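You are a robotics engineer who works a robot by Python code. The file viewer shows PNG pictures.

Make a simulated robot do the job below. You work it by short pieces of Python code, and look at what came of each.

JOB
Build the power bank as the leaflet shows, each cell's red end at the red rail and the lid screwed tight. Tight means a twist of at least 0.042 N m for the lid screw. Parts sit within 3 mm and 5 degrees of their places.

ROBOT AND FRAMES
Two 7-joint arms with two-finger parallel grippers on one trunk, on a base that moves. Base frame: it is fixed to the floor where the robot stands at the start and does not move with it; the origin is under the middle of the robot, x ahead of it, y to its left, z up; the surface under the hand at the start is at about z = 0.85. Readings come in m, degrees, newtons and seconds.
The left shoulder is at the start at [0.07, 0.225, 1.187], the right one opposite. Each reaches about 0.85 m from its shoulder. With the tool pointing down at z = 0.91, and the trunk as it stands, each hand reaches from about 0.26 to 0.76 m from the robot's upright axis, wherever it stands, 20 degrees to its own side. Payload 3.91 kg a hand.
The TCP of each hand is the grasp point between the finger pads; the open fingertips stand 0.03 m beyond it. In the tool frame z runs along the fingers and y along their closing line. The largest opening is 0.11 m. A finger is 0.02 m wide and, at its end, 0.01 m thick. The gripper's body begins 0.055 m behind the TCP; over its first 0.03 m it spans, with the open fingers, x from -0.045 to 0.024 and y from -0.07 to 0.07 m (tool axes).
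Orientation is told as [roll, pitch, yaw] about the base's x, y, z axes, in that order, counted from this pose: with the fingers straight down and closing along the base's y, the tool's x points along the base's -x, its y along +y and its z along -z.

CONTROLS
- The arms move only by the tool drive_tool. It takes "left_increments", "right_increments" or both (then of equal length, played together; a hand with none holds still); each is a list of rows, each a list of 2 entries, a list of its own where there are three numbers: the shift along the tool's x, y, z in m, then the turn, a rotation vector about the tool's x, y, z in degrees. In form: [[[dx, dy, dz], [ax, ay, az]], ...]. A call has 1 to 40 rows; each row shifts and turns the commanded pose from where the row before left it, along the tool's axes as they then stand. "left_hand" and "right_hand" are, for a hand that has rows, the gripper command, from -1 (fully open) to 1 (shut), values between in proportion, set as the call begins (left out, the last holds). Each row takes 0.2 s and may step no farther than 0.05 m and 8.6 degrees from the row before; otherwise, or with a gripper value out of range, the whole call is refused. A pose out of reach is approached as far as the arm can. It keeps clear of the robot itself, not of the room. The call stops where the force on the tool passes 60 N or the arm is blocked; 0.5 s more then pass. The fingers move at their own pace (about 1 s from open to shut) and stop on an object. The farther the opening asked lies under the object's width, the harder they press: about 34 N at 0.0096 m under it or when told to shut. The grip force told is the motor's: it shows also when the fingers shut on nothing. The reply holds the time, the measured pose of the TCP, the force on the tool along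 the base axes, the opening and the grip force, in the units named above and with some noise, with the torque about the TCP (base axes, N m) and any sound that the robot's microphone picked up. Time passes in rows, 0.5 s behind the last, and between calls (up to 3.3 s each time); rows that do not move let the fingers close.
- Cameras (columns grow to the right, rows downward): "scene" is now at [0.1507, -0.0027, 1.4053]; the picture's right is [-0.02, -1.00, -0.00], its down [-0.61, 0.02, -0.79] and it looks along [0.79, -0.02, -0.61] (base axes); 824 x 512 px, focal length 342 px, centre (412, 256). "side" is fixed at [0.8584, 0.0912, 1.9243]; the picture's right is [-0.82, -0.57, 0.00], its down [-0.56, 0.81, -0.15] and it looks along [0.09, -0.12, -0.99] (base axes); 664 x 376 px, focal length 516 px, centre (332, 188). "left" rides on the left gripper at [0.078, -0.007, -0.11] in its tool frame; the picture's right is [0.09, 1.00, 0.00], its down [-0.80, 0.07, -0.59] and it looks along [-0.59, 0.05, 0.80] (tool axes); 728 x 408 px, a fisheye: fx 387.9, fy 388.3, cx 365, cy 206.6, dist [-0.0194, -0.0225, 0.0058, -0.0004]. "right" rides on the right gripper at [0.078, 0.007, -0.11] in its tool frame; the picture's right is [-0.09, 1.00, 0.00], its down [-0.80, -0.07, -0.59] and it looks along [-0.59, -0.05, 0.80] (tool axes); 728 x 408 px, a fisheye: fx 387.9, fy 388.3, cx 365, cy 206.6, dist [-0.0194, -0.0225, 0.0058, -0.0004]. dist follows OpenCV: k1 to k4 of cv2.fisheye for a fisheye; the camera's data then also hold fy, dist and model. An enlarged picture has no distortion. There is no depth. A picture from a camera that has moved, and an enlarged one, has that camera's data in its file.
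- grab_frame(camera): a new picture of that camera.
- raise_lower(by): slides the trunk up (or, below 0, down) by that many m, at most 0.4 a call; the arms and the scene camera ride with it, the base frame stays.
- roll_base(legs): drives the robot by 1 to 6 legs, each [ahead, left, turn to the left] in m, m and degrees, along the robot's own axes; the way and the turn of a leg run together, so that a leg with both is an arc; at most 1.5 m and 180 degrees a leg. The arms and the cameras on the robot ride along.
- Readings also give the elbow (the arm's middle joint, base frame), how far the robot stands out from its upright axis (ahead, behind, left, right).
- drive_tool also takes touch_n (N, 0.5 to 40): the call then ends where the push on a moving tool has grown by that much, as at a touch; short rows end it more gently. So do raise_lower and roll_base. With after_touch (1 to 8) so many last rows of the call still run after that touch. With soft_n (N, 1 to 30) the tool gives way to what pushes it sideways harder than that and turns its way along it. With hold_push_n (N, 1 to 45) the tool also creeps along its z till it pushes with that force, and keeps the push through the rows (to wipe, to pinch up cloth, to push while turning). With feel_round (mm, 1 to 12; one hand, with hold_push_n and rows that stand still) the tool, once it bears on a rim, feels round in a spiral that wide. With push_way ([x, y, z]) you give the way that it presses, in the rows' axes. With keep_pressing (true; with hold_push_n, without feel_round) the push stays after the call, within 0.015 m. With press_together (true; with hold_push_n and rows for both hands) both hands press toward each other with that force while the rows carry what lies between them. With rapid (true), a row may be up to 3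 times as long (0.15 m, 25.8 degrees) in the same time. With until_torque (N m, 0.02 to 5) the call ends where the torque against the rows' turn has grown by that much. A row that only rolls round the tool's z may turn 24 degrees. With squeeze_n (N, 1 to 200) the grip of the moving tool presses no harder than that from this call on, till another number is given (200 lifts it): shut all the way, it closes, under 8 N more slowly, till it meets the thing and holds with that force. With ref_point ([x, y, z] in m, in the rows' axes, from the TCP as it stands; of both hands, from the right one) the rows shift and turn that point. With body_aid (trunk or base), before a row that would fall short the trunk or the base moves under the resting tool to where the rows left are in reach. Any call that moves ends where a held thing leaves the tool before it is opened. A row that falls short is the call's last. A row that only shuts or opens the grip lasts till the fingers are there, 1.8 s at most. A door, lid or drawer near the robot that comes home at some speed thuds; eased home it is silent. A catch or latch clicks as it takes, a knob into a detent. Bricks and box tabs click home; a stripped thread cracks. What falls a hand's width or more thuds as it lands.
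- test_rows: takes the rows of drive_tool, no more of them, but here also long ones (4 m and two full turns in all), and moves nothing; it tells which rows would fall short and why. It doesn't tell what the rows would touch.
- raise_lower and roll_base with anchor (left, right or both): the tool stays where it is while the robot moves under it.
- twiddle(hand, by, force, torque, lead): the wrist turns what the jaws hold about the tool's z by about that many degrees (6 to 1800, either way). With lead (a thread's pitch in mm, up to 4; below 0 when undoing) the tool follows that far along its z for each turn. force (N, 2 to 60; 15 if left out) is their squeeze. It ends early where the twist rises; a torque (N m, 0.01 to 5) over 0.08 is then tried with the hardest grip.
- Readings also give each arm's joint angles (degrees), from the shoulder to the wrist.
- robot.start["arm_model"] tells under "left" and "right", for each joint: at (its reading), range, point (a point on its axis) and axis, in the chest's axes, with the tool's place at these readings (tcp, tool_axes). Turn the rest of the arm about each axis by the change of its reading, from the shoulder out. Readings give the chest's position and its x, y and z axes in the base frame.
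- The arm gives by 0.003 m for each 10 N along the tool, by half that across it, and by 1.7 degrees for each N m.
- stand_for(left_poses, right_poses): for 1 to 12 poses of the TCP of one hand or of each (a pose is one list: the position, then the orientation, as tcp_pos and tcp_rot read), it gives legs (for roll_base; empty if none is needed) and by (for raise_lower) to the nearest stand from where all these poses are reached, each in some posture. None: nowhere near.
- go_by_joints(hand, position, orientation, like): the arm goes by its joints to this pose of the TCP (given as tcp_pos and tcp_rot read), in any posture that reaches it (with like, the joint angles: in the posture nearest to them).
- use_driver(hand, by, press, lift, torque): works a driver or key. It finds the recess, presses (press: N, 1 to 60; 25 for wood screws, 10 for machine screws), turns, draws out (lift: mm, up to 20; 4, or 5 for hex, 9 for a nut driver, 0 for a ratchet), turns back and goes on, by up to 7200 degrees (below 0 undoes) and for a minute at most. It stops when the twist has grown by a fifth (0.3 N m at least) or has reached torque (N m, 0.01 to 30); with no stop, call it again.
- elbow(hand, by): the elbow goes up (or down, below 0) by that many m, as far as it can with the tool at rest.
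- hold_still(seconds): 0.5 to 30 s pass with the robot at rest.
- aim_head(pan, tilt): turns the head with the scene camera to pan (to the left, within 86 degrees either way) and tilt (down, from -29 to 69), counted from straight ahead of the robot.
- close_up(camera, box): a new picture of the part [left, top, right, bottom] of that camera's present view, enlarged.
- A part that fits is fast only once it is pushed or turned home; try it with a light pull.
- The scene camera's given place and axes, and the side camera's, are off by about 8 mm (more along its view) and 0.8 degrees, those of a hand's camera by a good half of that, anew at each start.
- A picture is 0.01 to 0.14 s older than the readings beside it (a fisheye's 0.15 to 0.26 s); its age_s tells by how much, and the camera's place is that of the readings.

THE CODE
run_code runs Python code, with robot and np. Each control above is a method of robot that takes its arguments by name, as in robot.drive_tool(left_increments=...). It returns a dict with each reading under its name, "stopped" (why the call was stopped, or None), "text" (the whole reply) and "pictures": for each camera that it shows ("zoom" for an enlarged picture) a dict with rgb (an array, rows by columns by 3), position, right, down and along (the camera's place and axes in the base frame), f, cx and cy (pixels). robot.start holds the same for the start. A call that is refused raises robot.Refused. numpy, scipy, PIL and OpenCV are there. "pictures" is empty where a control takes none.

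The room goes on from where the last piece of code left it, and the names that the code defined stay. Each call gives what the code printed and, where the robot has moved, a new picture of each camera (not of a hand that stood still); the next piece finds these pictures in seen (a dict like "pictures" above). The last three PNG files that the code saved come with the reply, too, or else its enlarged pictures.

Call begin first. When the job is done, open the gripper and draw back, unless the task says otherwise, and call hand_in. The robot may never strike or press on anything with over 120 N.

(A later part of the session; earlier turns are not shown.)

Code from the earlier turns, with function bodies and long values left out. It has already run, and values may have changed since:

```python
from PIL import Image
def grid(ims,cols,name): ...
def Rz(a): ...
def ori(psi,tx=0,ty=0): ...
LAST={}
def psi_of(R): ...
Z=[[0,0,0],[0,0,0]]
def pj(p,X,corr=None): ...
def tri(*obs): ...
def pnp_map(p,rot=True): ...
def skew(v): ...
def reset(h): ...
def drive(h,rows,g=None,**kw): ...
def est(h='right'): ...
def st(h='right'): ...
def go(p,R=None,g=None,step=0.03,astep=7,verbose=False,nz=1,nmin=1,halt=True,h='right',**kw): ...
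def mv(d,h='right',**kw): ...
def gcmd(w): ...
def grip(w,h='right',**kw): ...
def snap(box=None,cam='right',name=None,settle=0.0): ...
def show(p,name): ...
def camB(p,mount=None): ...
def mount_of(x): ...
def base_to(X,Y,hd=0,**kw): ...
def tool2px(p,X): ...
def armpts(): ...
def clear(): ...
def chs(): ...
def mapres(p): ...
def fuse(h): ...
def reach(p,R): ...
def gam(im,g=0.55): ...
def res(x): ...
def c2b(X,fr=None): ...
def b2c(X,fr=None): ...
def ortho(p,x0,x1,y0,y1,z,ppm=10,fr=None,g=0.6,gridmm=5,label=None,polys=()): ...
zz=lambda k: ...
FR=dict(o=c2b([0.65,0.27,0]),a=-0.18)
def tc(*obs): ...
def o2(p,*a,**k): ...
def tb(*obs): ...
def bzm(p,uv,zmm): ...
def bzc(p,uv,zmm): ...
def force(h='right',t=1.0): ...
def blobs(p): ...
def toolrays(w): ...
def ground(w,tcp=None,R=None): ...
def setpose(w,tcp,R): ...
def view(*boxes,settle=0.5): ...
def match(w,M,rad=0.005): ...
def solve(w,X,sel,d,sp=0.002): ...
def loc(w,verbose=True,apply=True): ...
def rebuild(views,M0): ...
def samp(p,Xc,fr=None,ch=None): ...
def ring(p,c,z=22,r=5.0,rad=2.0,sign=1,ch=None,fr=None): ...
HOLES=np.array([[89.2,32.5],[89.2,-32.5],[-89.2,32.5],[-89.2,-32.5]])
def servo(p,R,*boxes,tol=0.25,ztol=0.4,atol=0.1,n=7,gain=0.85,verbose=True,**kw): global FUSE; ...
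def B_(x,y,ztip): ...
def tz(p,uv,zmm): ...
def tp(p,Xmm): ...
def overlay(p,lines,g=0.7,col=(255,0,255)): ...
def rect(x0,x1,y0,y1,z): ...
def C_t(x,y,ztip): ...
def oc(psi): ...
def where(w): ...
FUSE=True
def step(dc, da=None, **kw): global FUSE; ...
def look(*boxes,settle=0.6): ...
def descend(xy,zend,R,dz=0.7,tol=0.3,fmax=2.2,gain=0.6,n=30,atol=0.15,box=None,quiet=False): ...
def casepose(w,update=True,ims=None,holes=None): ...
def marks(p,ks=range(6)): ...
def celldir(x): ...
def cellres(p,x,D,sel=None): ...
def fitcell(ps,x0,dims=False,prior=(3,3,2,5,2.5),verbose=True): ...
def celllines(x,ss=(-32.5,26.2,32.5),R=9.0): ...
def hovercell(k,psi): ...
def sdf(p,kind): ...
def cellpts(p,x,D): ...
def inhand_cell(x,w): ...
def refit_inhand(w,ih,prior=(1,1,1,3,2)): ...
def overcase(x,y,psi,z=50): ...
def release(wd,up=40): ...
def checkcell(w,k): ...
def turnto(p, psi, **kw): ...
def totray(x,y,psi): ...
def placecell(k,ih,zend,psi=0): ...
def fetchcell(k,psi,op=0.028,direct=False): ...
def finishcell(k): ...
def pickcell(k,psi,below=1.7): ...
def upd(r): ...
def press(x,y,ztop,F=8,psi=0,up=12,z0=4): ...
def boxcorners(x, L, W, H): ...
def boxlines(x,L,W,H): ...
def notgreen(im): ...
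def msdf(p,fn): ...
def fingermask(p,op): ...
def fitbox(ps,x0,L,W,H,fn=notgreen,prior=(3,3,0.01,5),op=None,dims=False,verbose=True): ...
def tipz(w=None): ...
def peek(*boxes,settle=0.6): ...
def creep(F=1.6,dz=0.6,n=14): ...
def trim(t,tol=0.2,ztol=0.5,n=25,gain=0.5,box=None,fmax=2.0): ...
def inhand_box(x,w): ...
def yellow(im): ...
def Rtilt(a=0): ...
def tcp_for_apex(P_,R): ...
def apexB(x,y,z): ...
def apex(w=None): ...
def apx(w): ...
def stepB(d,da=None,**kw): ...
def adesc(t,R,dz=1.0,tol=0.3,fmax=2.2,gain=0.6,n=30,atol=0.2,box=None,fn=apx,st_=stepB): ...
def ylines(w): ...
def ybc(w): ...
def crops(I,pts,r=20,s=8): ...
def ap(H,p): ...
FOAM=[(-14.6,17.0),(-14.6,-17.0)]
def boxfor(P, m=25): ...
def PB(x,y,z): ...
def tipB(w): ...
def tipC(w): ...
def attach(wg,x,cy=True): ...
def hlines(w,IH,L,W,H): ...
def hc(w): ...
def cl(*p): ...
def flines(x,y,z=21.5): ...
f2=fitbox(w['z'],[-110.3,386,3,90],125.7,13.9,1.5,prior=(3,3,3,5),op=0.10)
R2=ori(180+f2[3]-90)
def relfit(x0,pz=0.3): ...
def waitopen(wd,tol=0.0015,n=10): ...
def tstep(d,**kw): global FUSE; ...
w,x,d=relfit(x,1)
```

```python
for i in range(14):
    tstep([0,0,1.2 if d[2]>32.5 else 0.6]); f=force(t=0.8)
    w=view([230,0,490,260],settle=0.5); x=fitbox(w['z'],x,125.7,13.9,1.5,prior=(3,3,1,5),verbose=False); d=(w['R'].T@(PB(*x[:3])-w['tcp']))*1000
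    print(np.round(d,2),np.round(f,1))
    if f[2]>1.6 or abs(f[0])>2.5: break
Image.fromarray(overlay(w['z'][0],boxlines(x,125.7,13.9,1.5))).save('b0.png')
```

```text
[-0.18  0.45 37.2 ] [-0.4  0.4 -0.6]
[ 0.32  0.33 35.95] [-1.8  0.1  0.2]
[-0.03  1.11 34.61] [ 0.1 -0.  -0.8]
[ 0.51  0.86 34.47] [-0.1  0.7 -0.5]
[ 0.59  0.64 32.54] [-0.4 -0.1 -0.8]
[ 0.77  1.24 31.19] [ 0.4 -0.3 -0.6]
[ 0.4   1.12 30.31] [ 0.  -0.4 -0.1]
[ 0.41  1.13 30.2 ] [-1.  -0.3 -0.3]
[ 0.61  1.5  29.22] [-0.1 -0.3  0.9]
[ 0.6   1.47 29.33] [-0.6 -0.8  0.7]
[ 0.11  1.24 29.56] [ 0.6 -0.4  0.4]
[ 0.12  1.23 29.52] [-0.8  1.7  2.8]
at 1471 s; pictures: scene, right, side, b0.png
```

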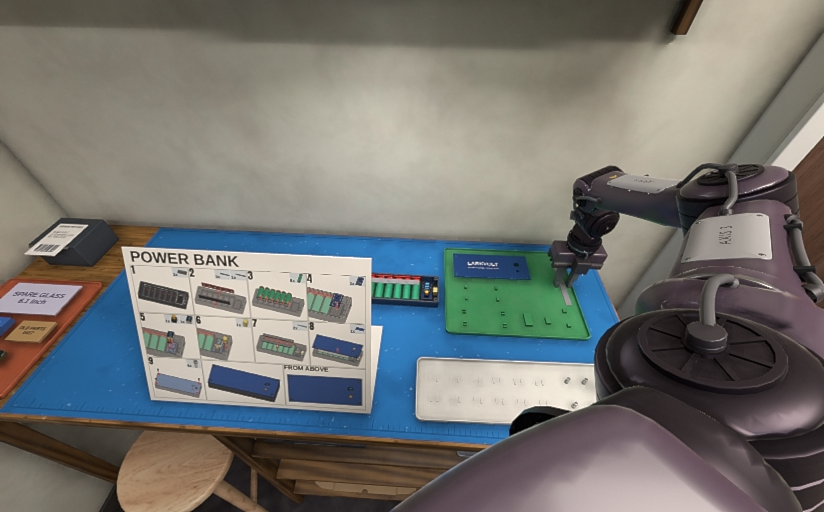

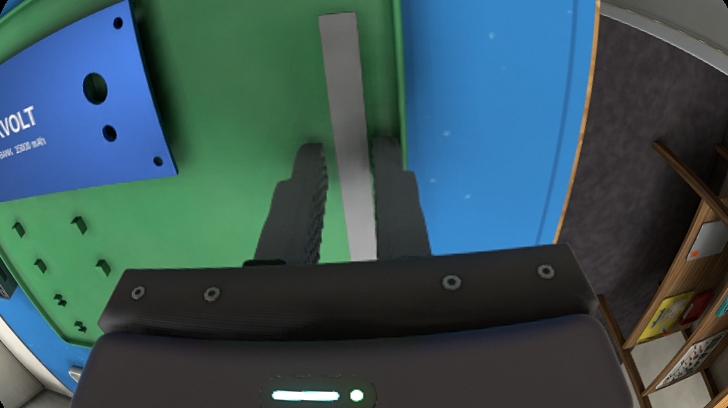

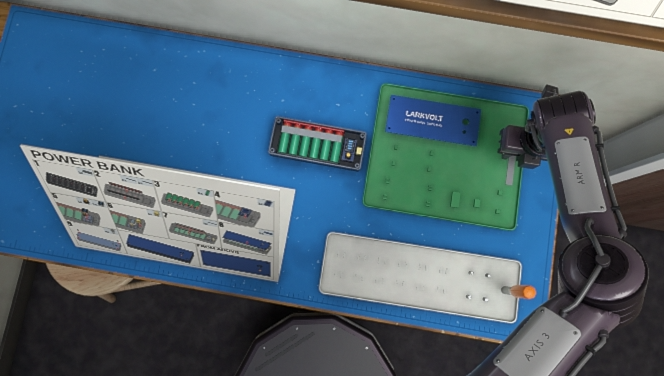

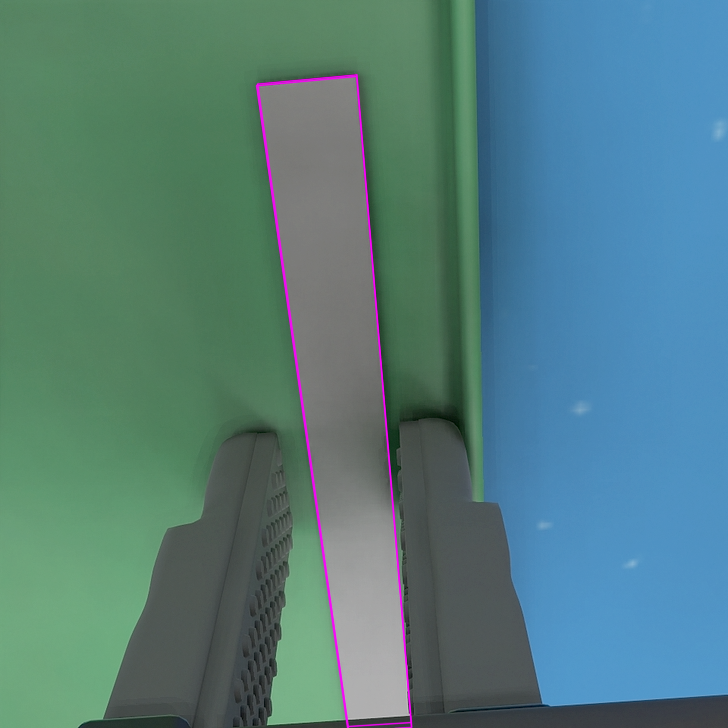

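```python
grip(0,squeeze_n=10); upd(robot.hold_still(seconds=1.0)); st()
wg=view([230,0,490,260]); x=fitbox(wg['z'],x,125.7,13.9,1.5,prior=(3,3,1,5)); IH=attach(wg,x)
mv([0,0,5],step=0.0015); mv([0,0,40],step=0.005); w=view([230,0,490,260]); print(LAST['right_opening'])
grid([overlay(wg['z'][0],hlines(wg,IH,125.7,13.9,1.5)),overlay(w['z'][0],hlines(w,IH,125.7,13.9,1.5))],2,'b1.png')
```

```text
R p [-111.6  386.2  885.1] rd [ 0.6 -0.7  1.1] rot [   0.04   -0.   -179.2 ] F [-0.2 -0.6  3.1] open 13.4 grip 8.9 q [  64   81 -100   51  -58   18  -73]
  box [-111.77  386.7     3.11   90.92] n [47] med 0.033
in hand [ 0.48 -0.14 29.21] [180.     0.04  -0.12]
0.0134
at 1478 s; pictures: scene, right, side, b1.png
```

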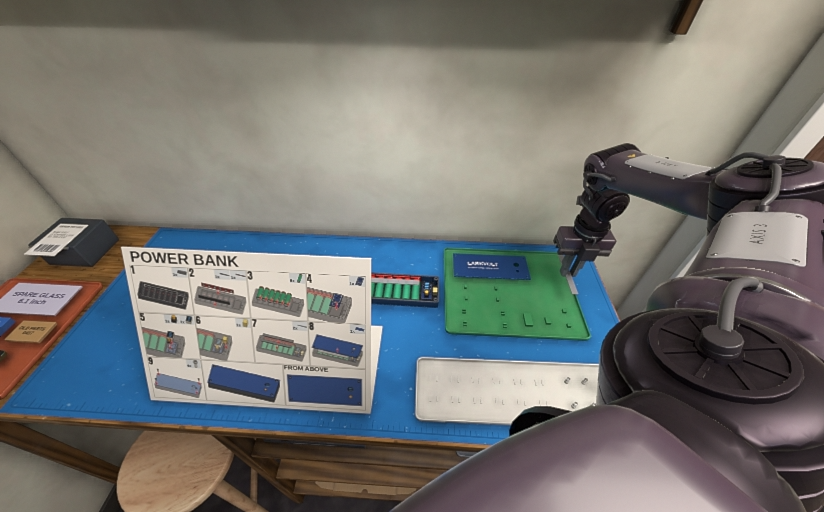

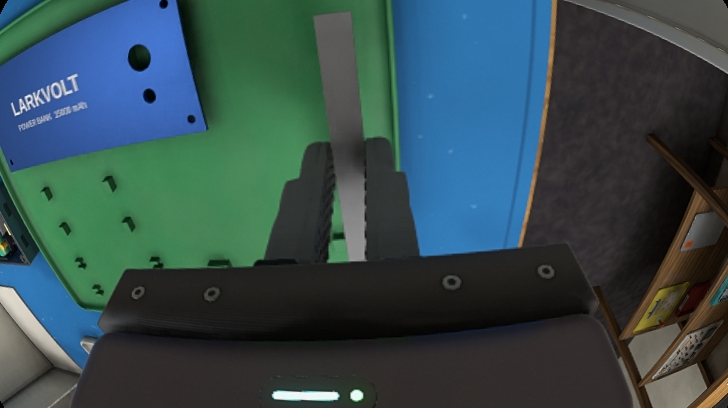

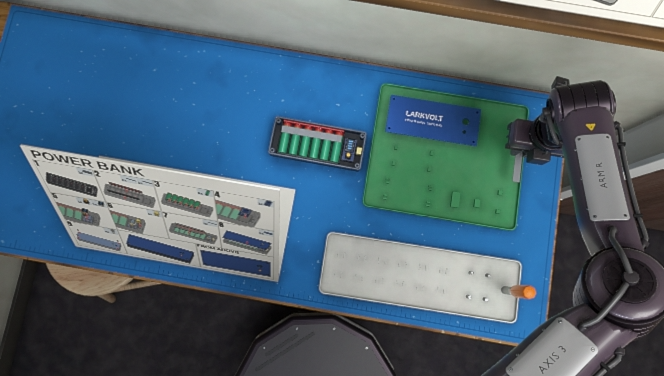

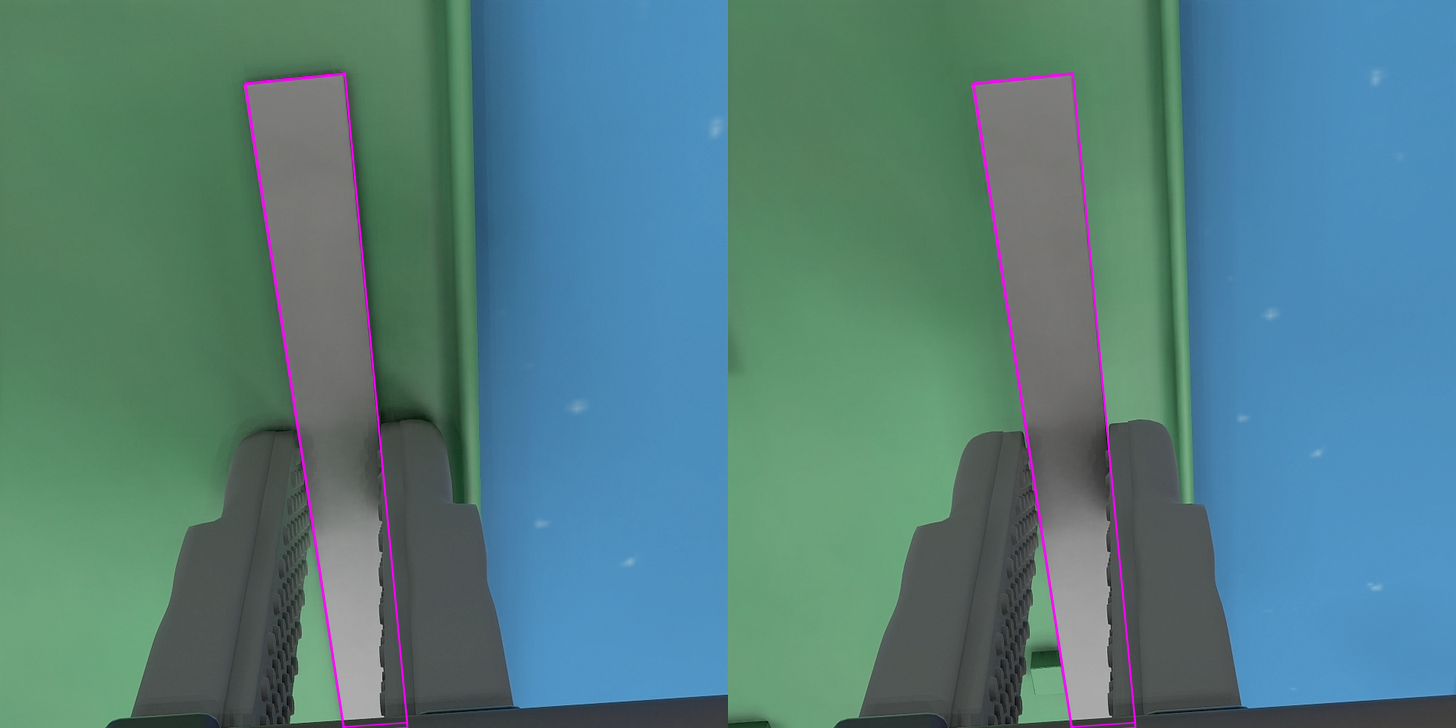

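```python
RF=Rz(FR['a']+180)@IH[1].T; print(psi_of(RF))
go(B_(-300,350,55),ori(235),step=0.02,astep=5); 
go(c2b([-14.6,-17,48])-RF@IH[0],RF,step=0.02,astep=5,verbose=True); print(clear())
w=look([230,0,490,260]); print(w['n'],hc(w))
Image.fromarray(overlay(w['z'][0],hlines(w,IH,125.7,13.9,1.5)+[(flines(*FOAM[0]),(0,255,255))])).save('b0.png')
```

```text
[  0.038   -0.0002 -90.2132]
R p [-533.2  319.   929.6] rd [ 0.6 -0.3 -1.2] rot [  0.01  -0.04 -90.25] F [ 0.5 -0.8  0. ] open 13.4 grip 9.2 q [  80   47  -98   69  -73   -1 -115]
[np.float64(0.096), np.float64(0.283)]
24 [-14.9621 -16.636   46.2245]
at 1484 s; pictures: scene, right, side, b0.png
```

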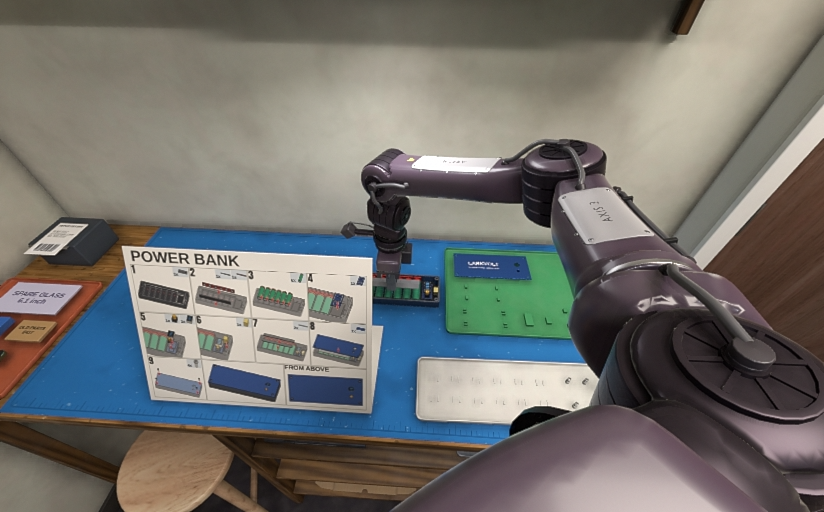

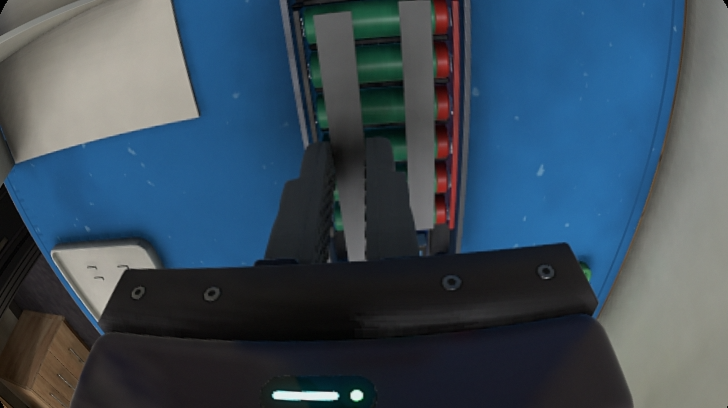

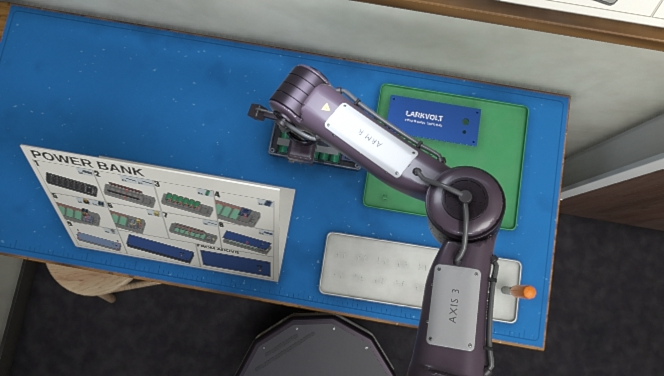

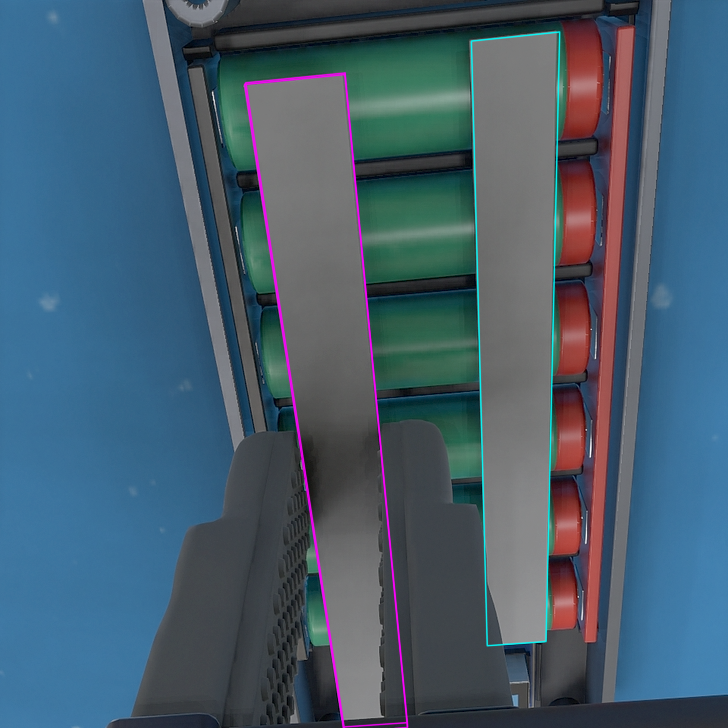

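```python
go(c2b([-14.6,-17,27])-RF@IH[0],RF,step=0.004)
w=adesc([-14.6,-17,22.0],RF,dz=2.0,tol=0.65,fn=hc,st_=step)
w=adesc([-14.6,-17,18.5],RF,dz=0.6,tol=0.65,fn=hc,st_=step,fmax=1.5,box=[230,0,490,260],n=12)
Image.fromarray(overlay(w['z'][0],hlines(w,IH,125.7,13.9,1.5)+[(flines(*FOAM[1]),(0,255,255))])).save('b1.png')
```

```text
[-14.4  -18.38  28.13] [-0.04  0.21  0.05] [-0.4 -0.1 -0.2] 26
   [-14.2  -16.8   28.42] [-0.04  0.22  0.04] [-0.4  0.3  0. ] 28
   [-14.12 -16.89  26.62] [ 0.03 -0.21  0.03] [-0.4 -0.1  0.1] 30
   [-14.47 -17.01  23.99] [ 0.03 -0.21  0.03] [ 1.  -0.2 -0.3] 28
   [-14.2  -17.02  22.26] [0.03 0.3  0.04] [-0.4 -0.1  0. ] 29
   [-14.28 -16.97  22.24] [0.03 0.32 0.04] [ 0.4  0.6 -0.5] 30
   [-15.02 -17.16  21.62] [ 0.1  -0.11  0.04] [-0.4 -0.1 -0.3] 28
   [-14.75 -17.22  20.85] [ 0.09 -0.14  0.04] [-0.3  0.8  0. ] 27
   [-14.78 -17.2   20.9 ] [ 0.09 -0.13  0.04] [-0.8  0.  -0.3] 28
   [-14.58 -17.26  20.25] [ 0.1  -0.13  0.04] [0.8 0.4 0.3] 28
   [-14.58 -17.31  20.17] [ 0.09 -0.09  0.04] [-0.1  0.3  2.2] 28
at 1497 s; pictures: scene, right, side, b1.png
```

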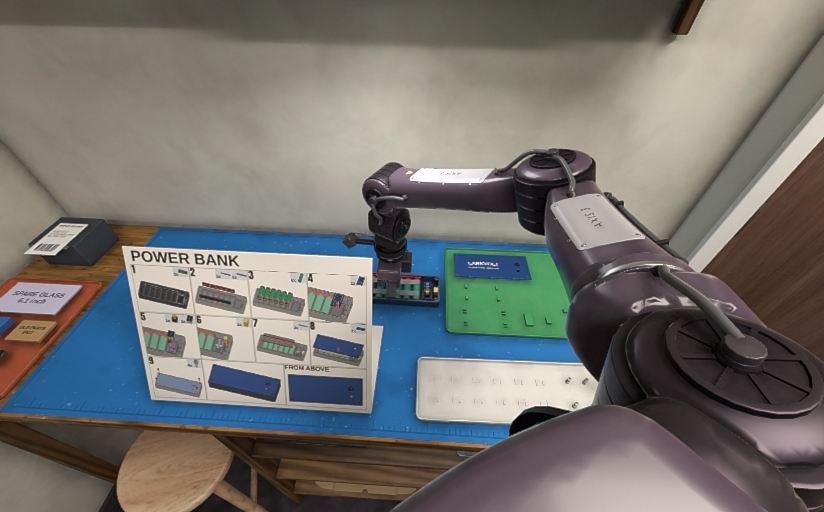

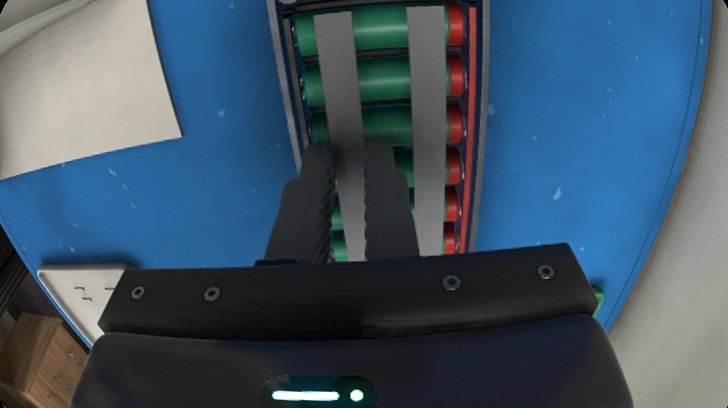

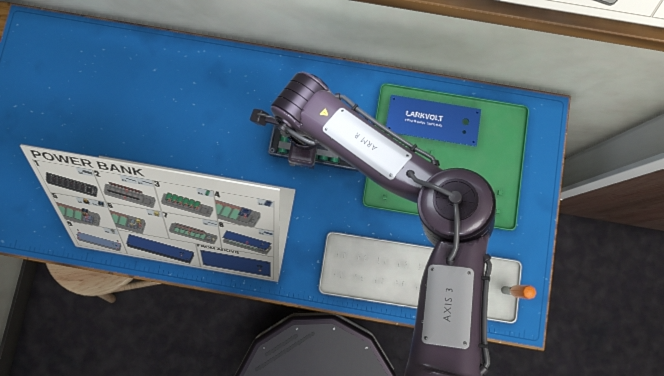

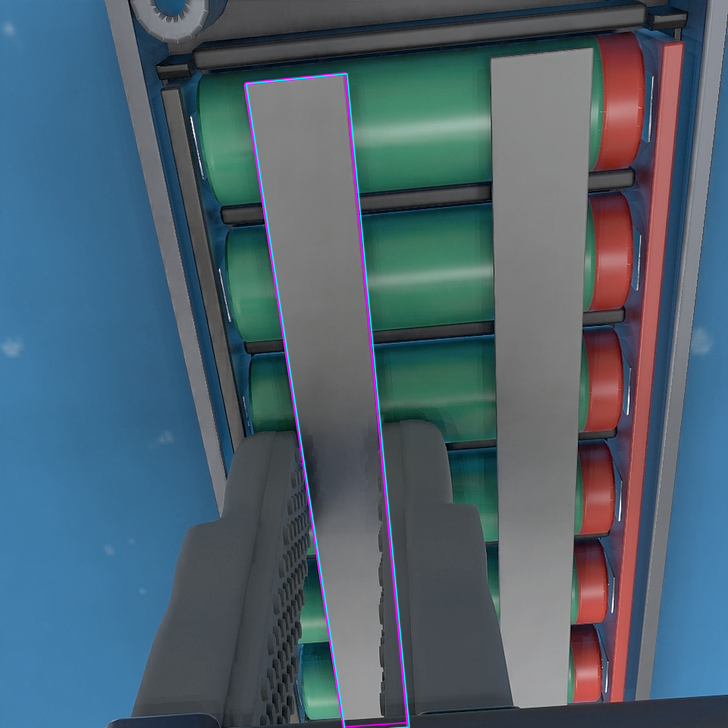

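```python
step([0,0,0.3]); grip(0.0175); print(LAST['right_opening'],force(t=0.8))
mv([0,0,5],step=0.002); mv([0,0,20],step=0.006)
grip(0,squeeze_n=10); waitopen(0)
press(-14.6,-17,21.5,F=6,psi=270,up=12,z0=3)
mv([0,0,25]); go(C_t(-30,0,70),oc(270),g=gcmd(0.10),squeeze_n=40)
w=look([230,0,490,260]); print(w['n']); casepose(w,False)
Image.fromarray(overlay(w['z'][0],[flines(*FOAM[0]),flines(*FOAM[1])])).save('b0.png')
```

```text
0.0177 [-0.1146 -0.7189  0.8   ]
  opening 0.0
  press [-13.2  -17.54  21.78] [-0.1  0.  -0.5]
27
  case shift [1.3  0.09] -0.09 n 2 res 0.03
at 1513 s; pictures: scene, right, side, b0.png
```

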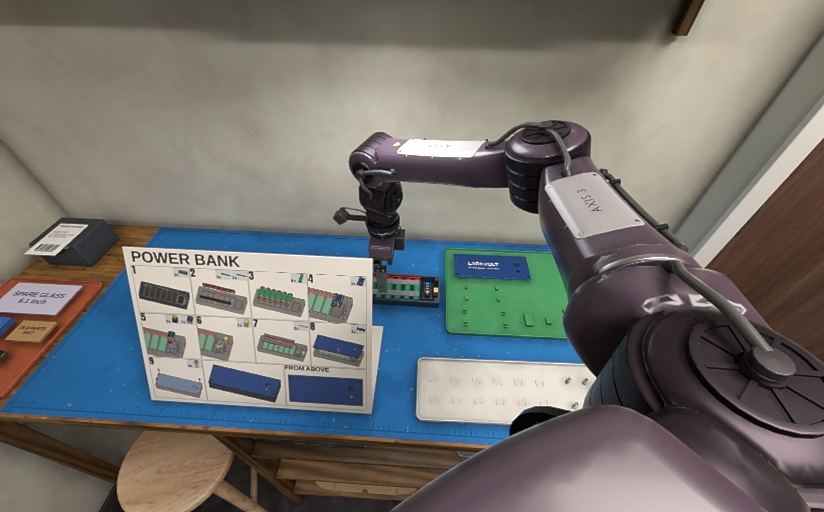

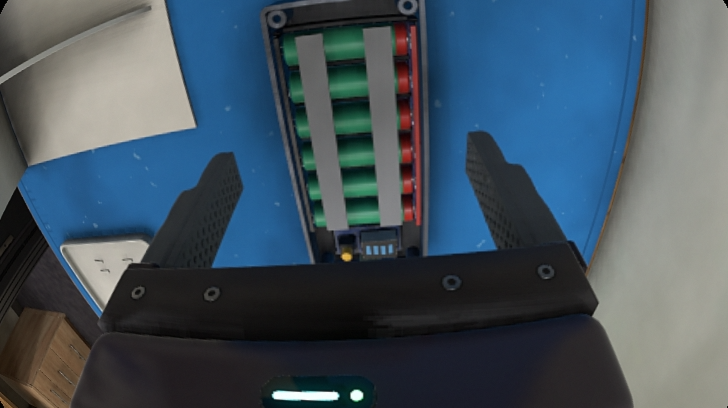

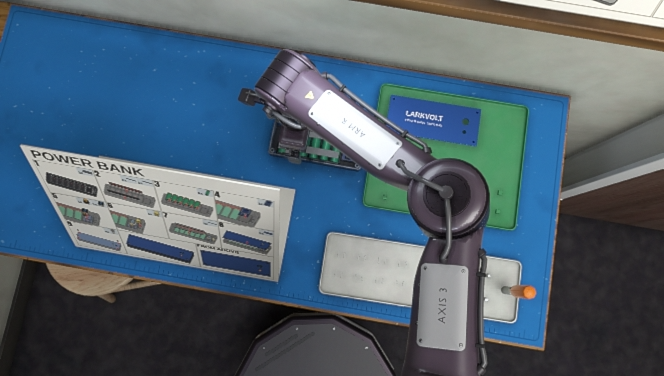

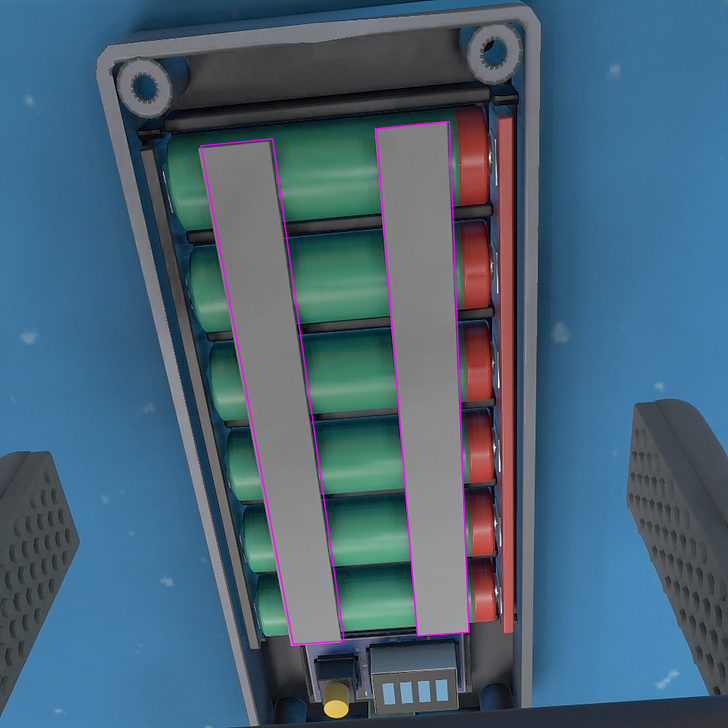

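```python
HP=[c2b([h[0],h[1],22.4]) for h in HOLES]; print(HOLES)
VV=[]
for xyz in [(-40,0,60),(40,0,60),(110,0,60)]:
    go(C_t(*xyz),oc(270))
    vis=[p for p in HP if -95<b2c(p)[0]-xyz[0]<75]
    w=look(*[boxfor(p,45) for p in vis]); VV.append(w)
    for z,p in zip(w['z'],vis):
        r_=ring(z,b2c(p)[:2],22.4,rad=2.5); print(xyz,w['n'],np.round(b2c(p),1),None if r_ is None else (np.round(r_[0],2),r_[1]))
grid([gam(z['rgb'][::2,::2],0.7) for w in VV for z in w['z']],3,'b1.png')
```

```text
[[ 89.2  32.5]
 [ 89.2 -32.5]
 [-89.2  32.5]
 [-89.2 -32.5]]
(-40, 0, 60) 28 [-89.2  32.5  22.4] (array([-87.95,  32.8 ]), np.float64(30.933215080280643))
(-40, 0, 60) 28 [-89.2 -32.5  22.4] (array([-88.  , -32.35]), np.float64(31.161879104073282))
(40, 0, 60) 33 [89.2 32.5 22.4] (array([90.35, 32.65]), np.float64(27.831385111955683))
(40, 0, 60) 33 [ 89.2 -32.5  22.4] (array([ 90.  , -32.55]), np.float64(28.27782563905629))
(110, 0, 60) 17 [89.2 32.5 22.4] (array([90.5 , 32.95]), np.float64(28.78881999005145))
(110, 0, 60) 17 [ 89.2 -32.5  22.4] (array([ 90.25, -32.45]), np.float64(33.92609816919542))
at 1518 s; pictures: scene, right, side, b1.png
```

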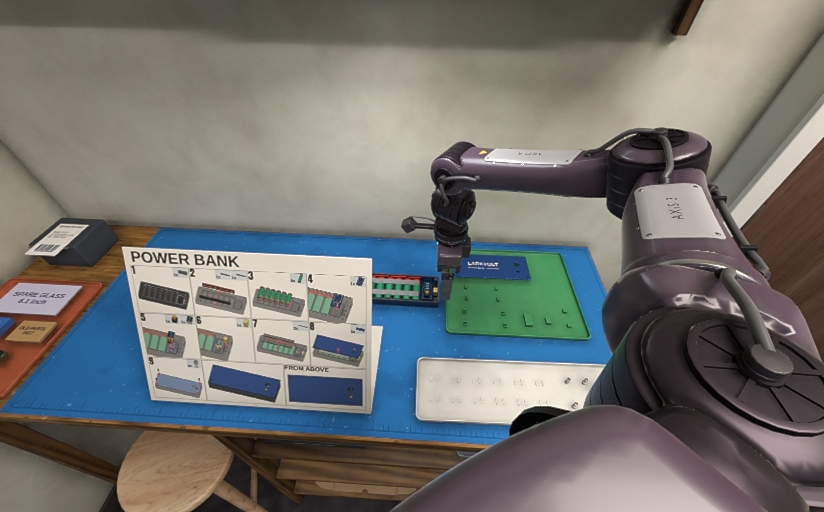

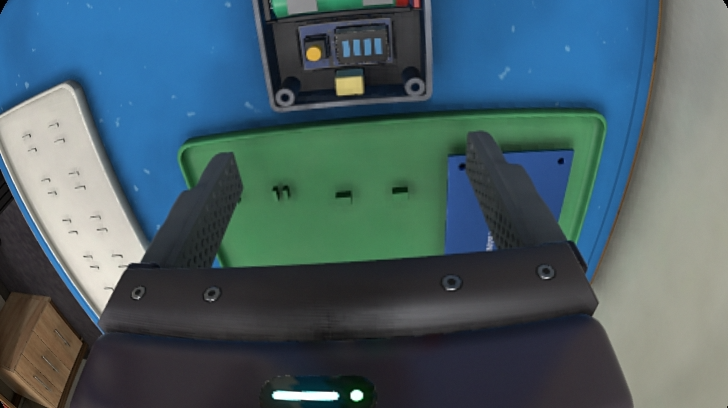

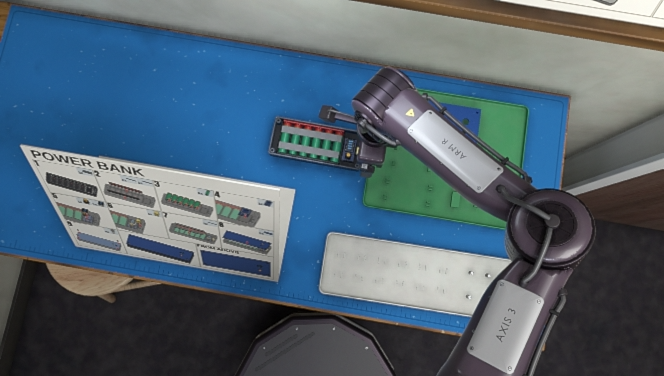

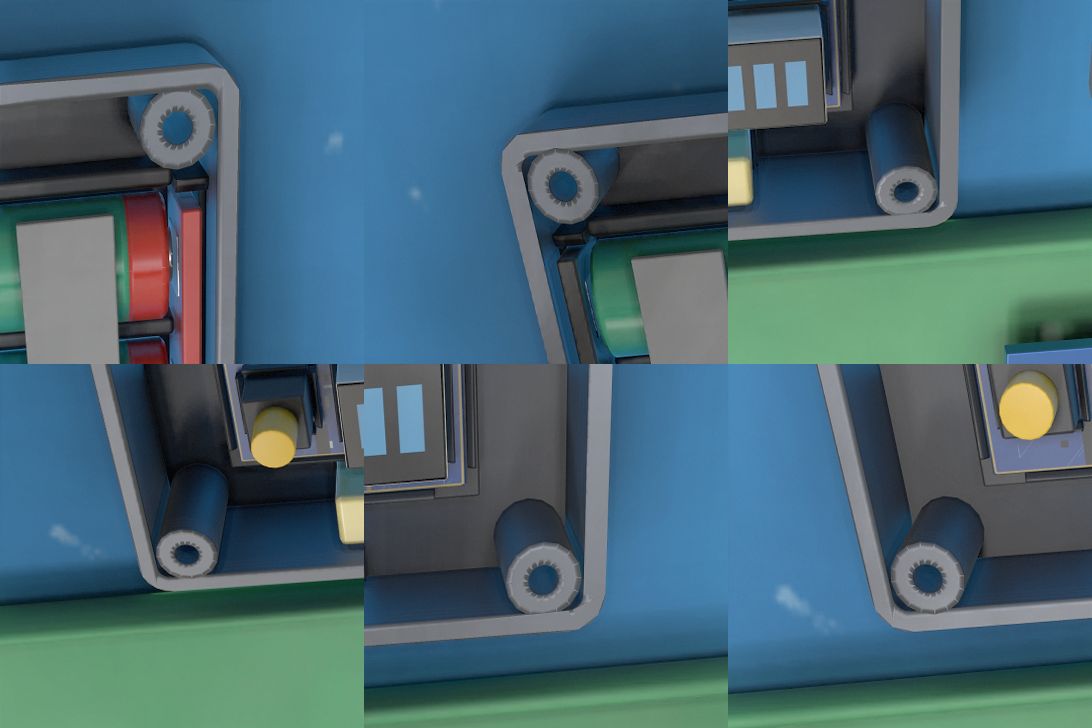

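```python
FR['o']=c2b([1.18,0.2,0]); FR['a']+=-0.05; print(FR)
def nudge(y):
    R=oc(270); go(C_t(-15.8,y-0.2,34),R,g=gcmd(0.019),squeeze_n=40); upd(robot.hold_still(seconds=2.0)); print(LAST['right_opening'])
    w=adesc([-15.8,y-0.2,22.5],R,dz=4.0,tol=0.7,fn=tipC,st_=step)
    w=adesc([-15.8,y-0.2,18.5],R,dz=0.7,tol=0.8,fn=tipC,st_=step,fmax=1.3,n=10,box=[230,0,490,260])
    return w
w=nudge(-17); Image.fromarray(overlay(w['z'][0],[flines(*FOAM[0]),flines(*FOAM[1])])).save('b0.png')
```

```text
{'o': array([-0.518 ,  0.3362,  0.8527]), 'a': np.float64(-0.1474238913472053)}
0.0189
   [-14.61 -17.06  34.44] [-0.02 -0.01  0.13] [ 0.8  0.5 -0.4] 28
   [-15.41 -18.17  34.67] [-0.03 -0.01  0.12] [-0.4  0.2  0.1] 27
   [-15.39 -17.23  34.9 ] [-0.03 -0.01  0.12] [-0.1 -1.3 -0.2] 27
   [-15.77 -16.47  30.43] [-0.03 -0.02  0.12] [ 0.1 -0.4 -0.1] 28
   [-15.81 -16.45  30.44] [-0.03 -0.02  0.12] [ 0.5 -0.4 -0.6] 29
   [-15.57 -17.45  30.67] [-0.02 -0.02  0.13] [-0.2 -0.2  0.1] 27
   [-15.87 -17.6   26.16] [-0.02 -0.02  0.12] [-0.  -0.1  0.3] 28
   [-15.77 -16.67  22.38] [-0.03 -0.    0.13] [ 0.3 -0.5  0.3] 27
   [-15.79 -16.55  22.45] [-0.03 -0.01  0.13] [-0.4  0.7 -0.6] 27
   [-15.51 -17.57  21.64] [-0.02 -0.01  0.13] [0.5 0.9 0.4] 26
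   [-16.29 -17.73  20.8 ] [-0.02 -0.01  0.12] [ 0.5  1.2 -0.6] 26
   [-15.93 -16.62  20.37] [-0.03 -0.01  0.12] [-0.1 -0.9  0.4] 27
   [-15.88 -17.39  20.13] [-0.04 -0.04  0.13] [-0.8  1.1  1.4] 26
at 1536 s; pictures: scene, right, side, b0.png
```

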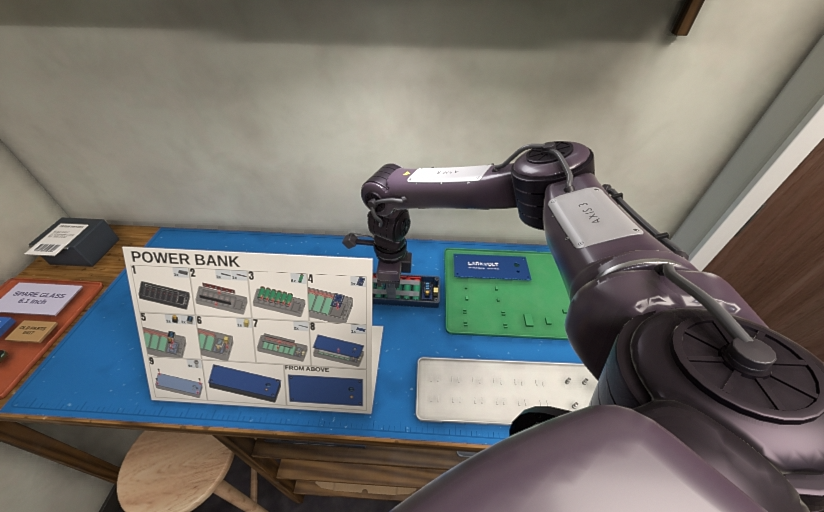

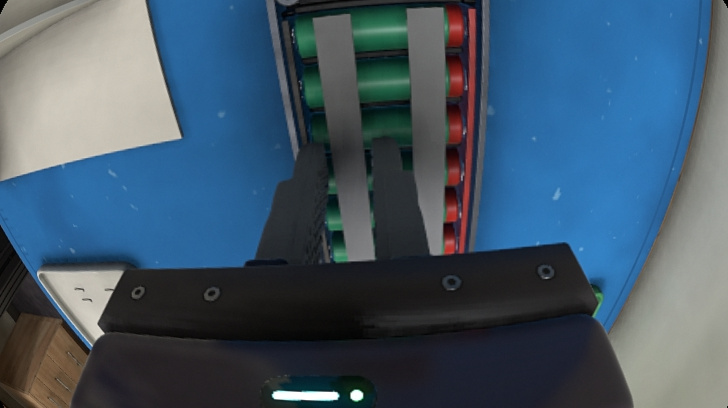

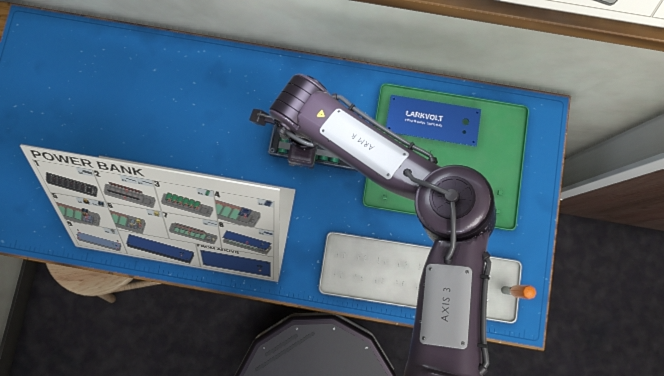

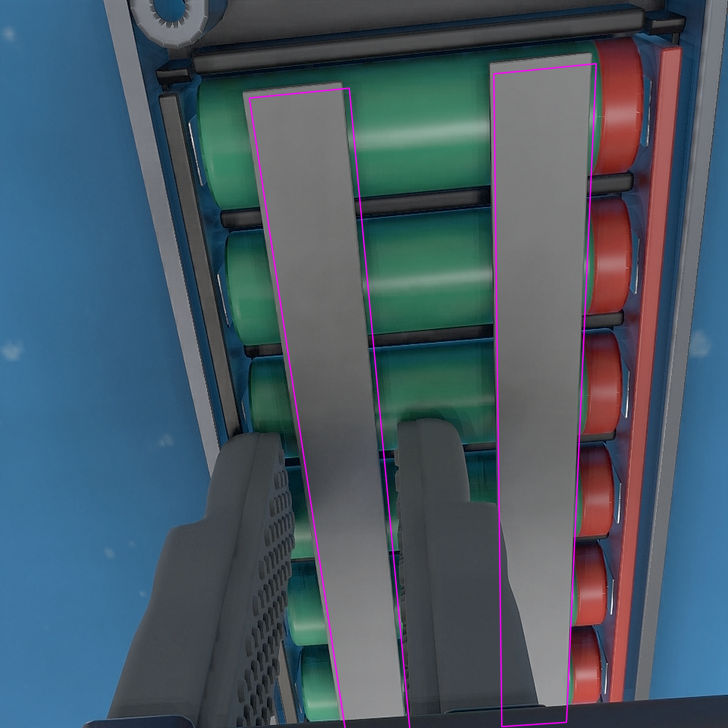

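```python
def shiftfoam(y,x_now):
    global IH
    grip(0,squeeze_n=10); upd(robot.hold_still(seconds=1.0)); w=look(); c=tipC(w); print(c,LAST['right_opening'])
    off=x_now-c[0]
    fn=lambda w: tipC(w)+[off,0.1,0]
    step([0.6,0,1.8])
    w=adesc([-14.6,y,21.6],oc(270),dz=0.5,tol=0.4,fn=fn,st_=step,n=10,gain=0.5)
    w=adesc([-14.6,y,18.5],oc(270),dz=0.6,tol=0.55,fn=fn,st_=step,fmax=1.3,n=12,gain=0.5)
    step([0,0,0.3]); grip(0.0175); print(LAST['right_opening'])
    mv([0,0,5],step=0.002); mv([0,0,10],step=0.005)
    w=look([230,0,490,260]); return w
w=shiftfoam(-17,-15.4)
Image.fromarray(overlay(w['z'][0],[flines(*FOAM[0]),flines(*FOAM[1])])).save('b1.png')
```

```text
[-15.7767 -17.7255  20.169 ] 0.0136
   [-14.69 -17.71  21.05] [-0.29  0.03  0.12] [ 0.1  0.7 -0.7] 26
   [-14.53 -16.92  21.35] [0.24 0.11 0.13] [ 0.  -0.4  0.7] 27
   [-14.57 -16.87  21.3 ] [0.24 0.11 0.13] [ 0.3  0.5 -1.1] 28
   [-15.35 -17.    20.46] [-0.2   0.12  0.12] [-0.1  0.5 -0.9] 27
   [-14.91 -17.15  20.78] [-0.22  0.11  0.13] [-0.4 -0.1 -0.6] 27
   [-14.73 -16.41  20.54] [ 0.19 -0.11 -0.18] [-0.1 -0.5  0.3] 28
   [-14.69 -16.42  20.53] [ 0.2  -0.12 -0.18] [-0.1 -0.3 -0.1] 26
   [-14.66 -17.29  20.13] [ 0.18 -0.14 -0.18] [-0.2  0.9  1. ] 29
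   [-14.59 -17.37  20.12] [ 0.19 -0.15 -0.17] [-0.7  1.4  1. ] 27
   [-14.52 -17.39  20.05] [ 0.22 -0.14 -0.16] [-1.1  0.6  2. ] 27
0.0174
at 1554 s; pictures: scene, right, side, b1.png
```

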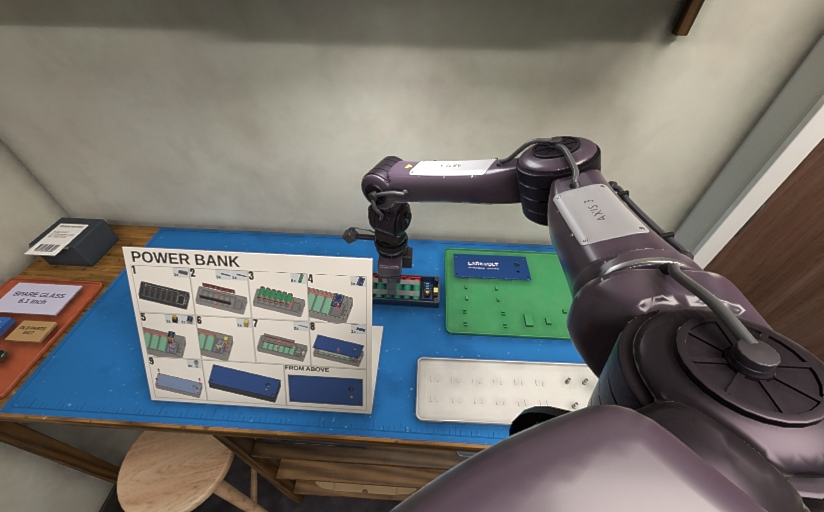

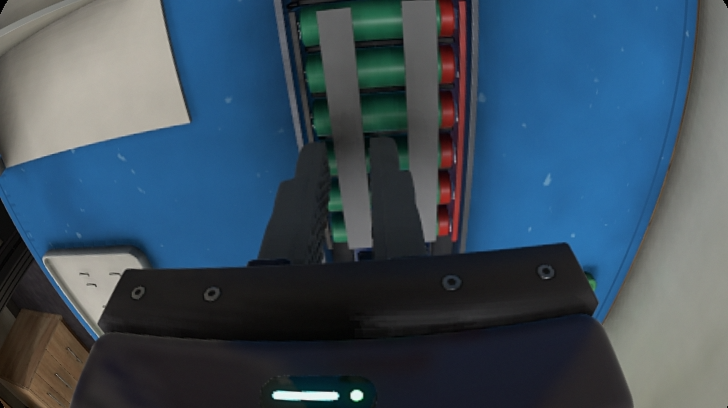

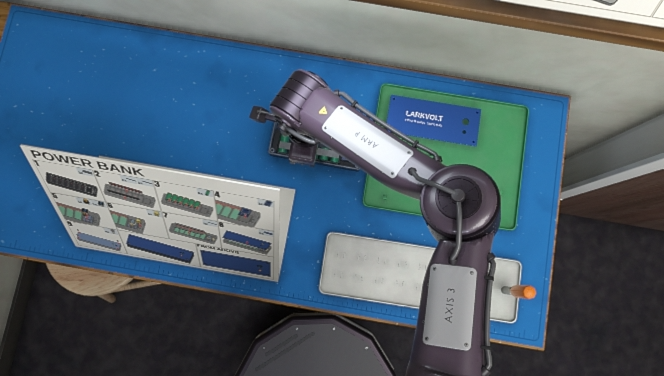

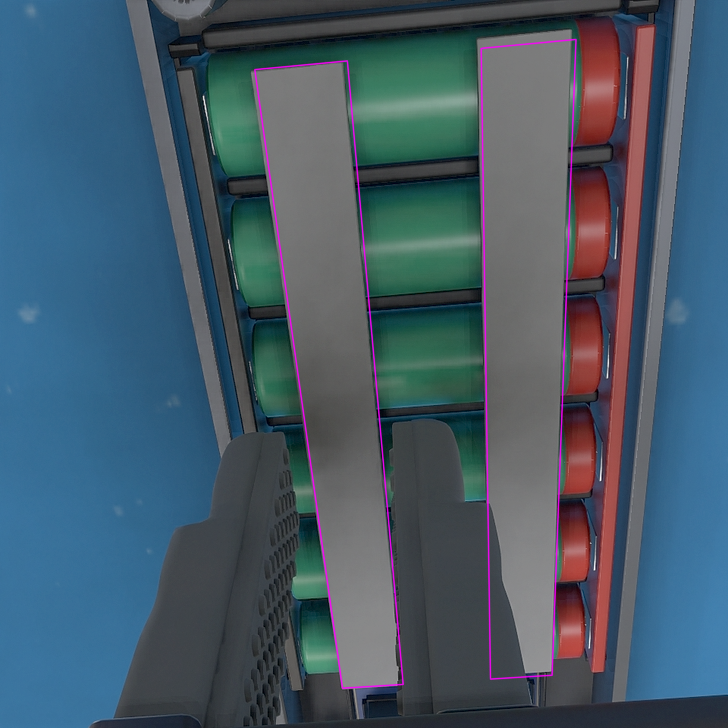

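```python
w=nudge(17)
w=shiftfoam(17.3,-16.1)
Image.fromarray(overlay(w['z'][0],[flines(*FOAM[0]),flines(*FOAM[1])])).save('b0.png')
```

```text
0.019
   [-16.46  16.06  34.56] [ 0.03  0.01 -0.21] [-0.3  0.6  1. ] 30
   [-15.37  16.32  34.76] [ 0.03  0.   -0.21] [0. 0. 1.] 31
   [-16.1   16.51  30.18] [0.06 0.03 0.29] [ 0.1 -0.   0.1] 29
   [-16.03  17.62  26.31] [0.06 0.04 0.29] [0.7 0.5 0.2] 31
   [-15.89  17.03  25.49] [-0.39  0.07 -0.19] [-0.3  0.3 -0.6] 24
   [-15.94  16.95  22.71] [ 0.17 -0.37 -0.21] [-0.1 -0.2 -1.1] 29
   [-15.84  17.11  22.74] [ 0.17 -0.37 -0.2 ] [1.7 0.4 0.4] 30
   [-15.31  16.52  22.88] [0.16 0.13 0.29] [ 0.8 -0.4  0. ] 22
   [-16.08  16.9   21.57] [-0.29  0.18 -0.19] [0.3 0.9 0.5] 27
   [-16.15  16.77  20.72] [ 0.29 -0.24 -0.21] [-0.1  0.4  0.3] 28
   [-15.68  17.52  20.18] [-0.17 -0.17  0.32] [0.1 0.  0.2] 16
   [-15.71  16.75  20.07] [-0.3   0.3  -0.19] [0.2 0.6 3.5] 26
[-15.8461  17.0267  20.0751] 0.0134
   [-14.92  16.28  21.22] [ 0.01  0.18 -0.24] [ 0.   0.  -0.2] 28
   [-15.43  16.59  20.59] [0.03 0.19 0.25] [-0.2 -0.1 -0.2] 28
   [-15.31  17.    20.94] [ 0.1  -0.23 -0.25] [0.3 0.9 0.1] 22
   [-15.1   17.26  21.17] [ 0.15 -0.18  0.26] [0.3 1.1 0.4] 29
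   [-14.47  17.8   21.36] [-0.18  0.2  -0.07] [-0.1  1.  -0.4] 26
   [-14.24  16.99  21.49] [-0.19  0.21 -0.07] [-0.1 -0.  -0.4] 26
   [-14.32  16.95  21.45] [-0.18  0.21 -0.07] [ 0.  -0.2 -0.4] 27
   [-14.21  17.02  20.56] [-0.18  0.19 -0.07] [ 0.2 -0.3  0.5] 27
   [-14.18  17.08  20.6 ] [-0.19  0.2  -0.07] [-0.6 -0.1 -0.4] 27
   [-14.34  17.21  20.12] [-0.14 -0.21 -0.07] [-0.6  0.2  2.3] 25
0.0174
at 1588 s; pictures: scene, right, side, b0.png
```

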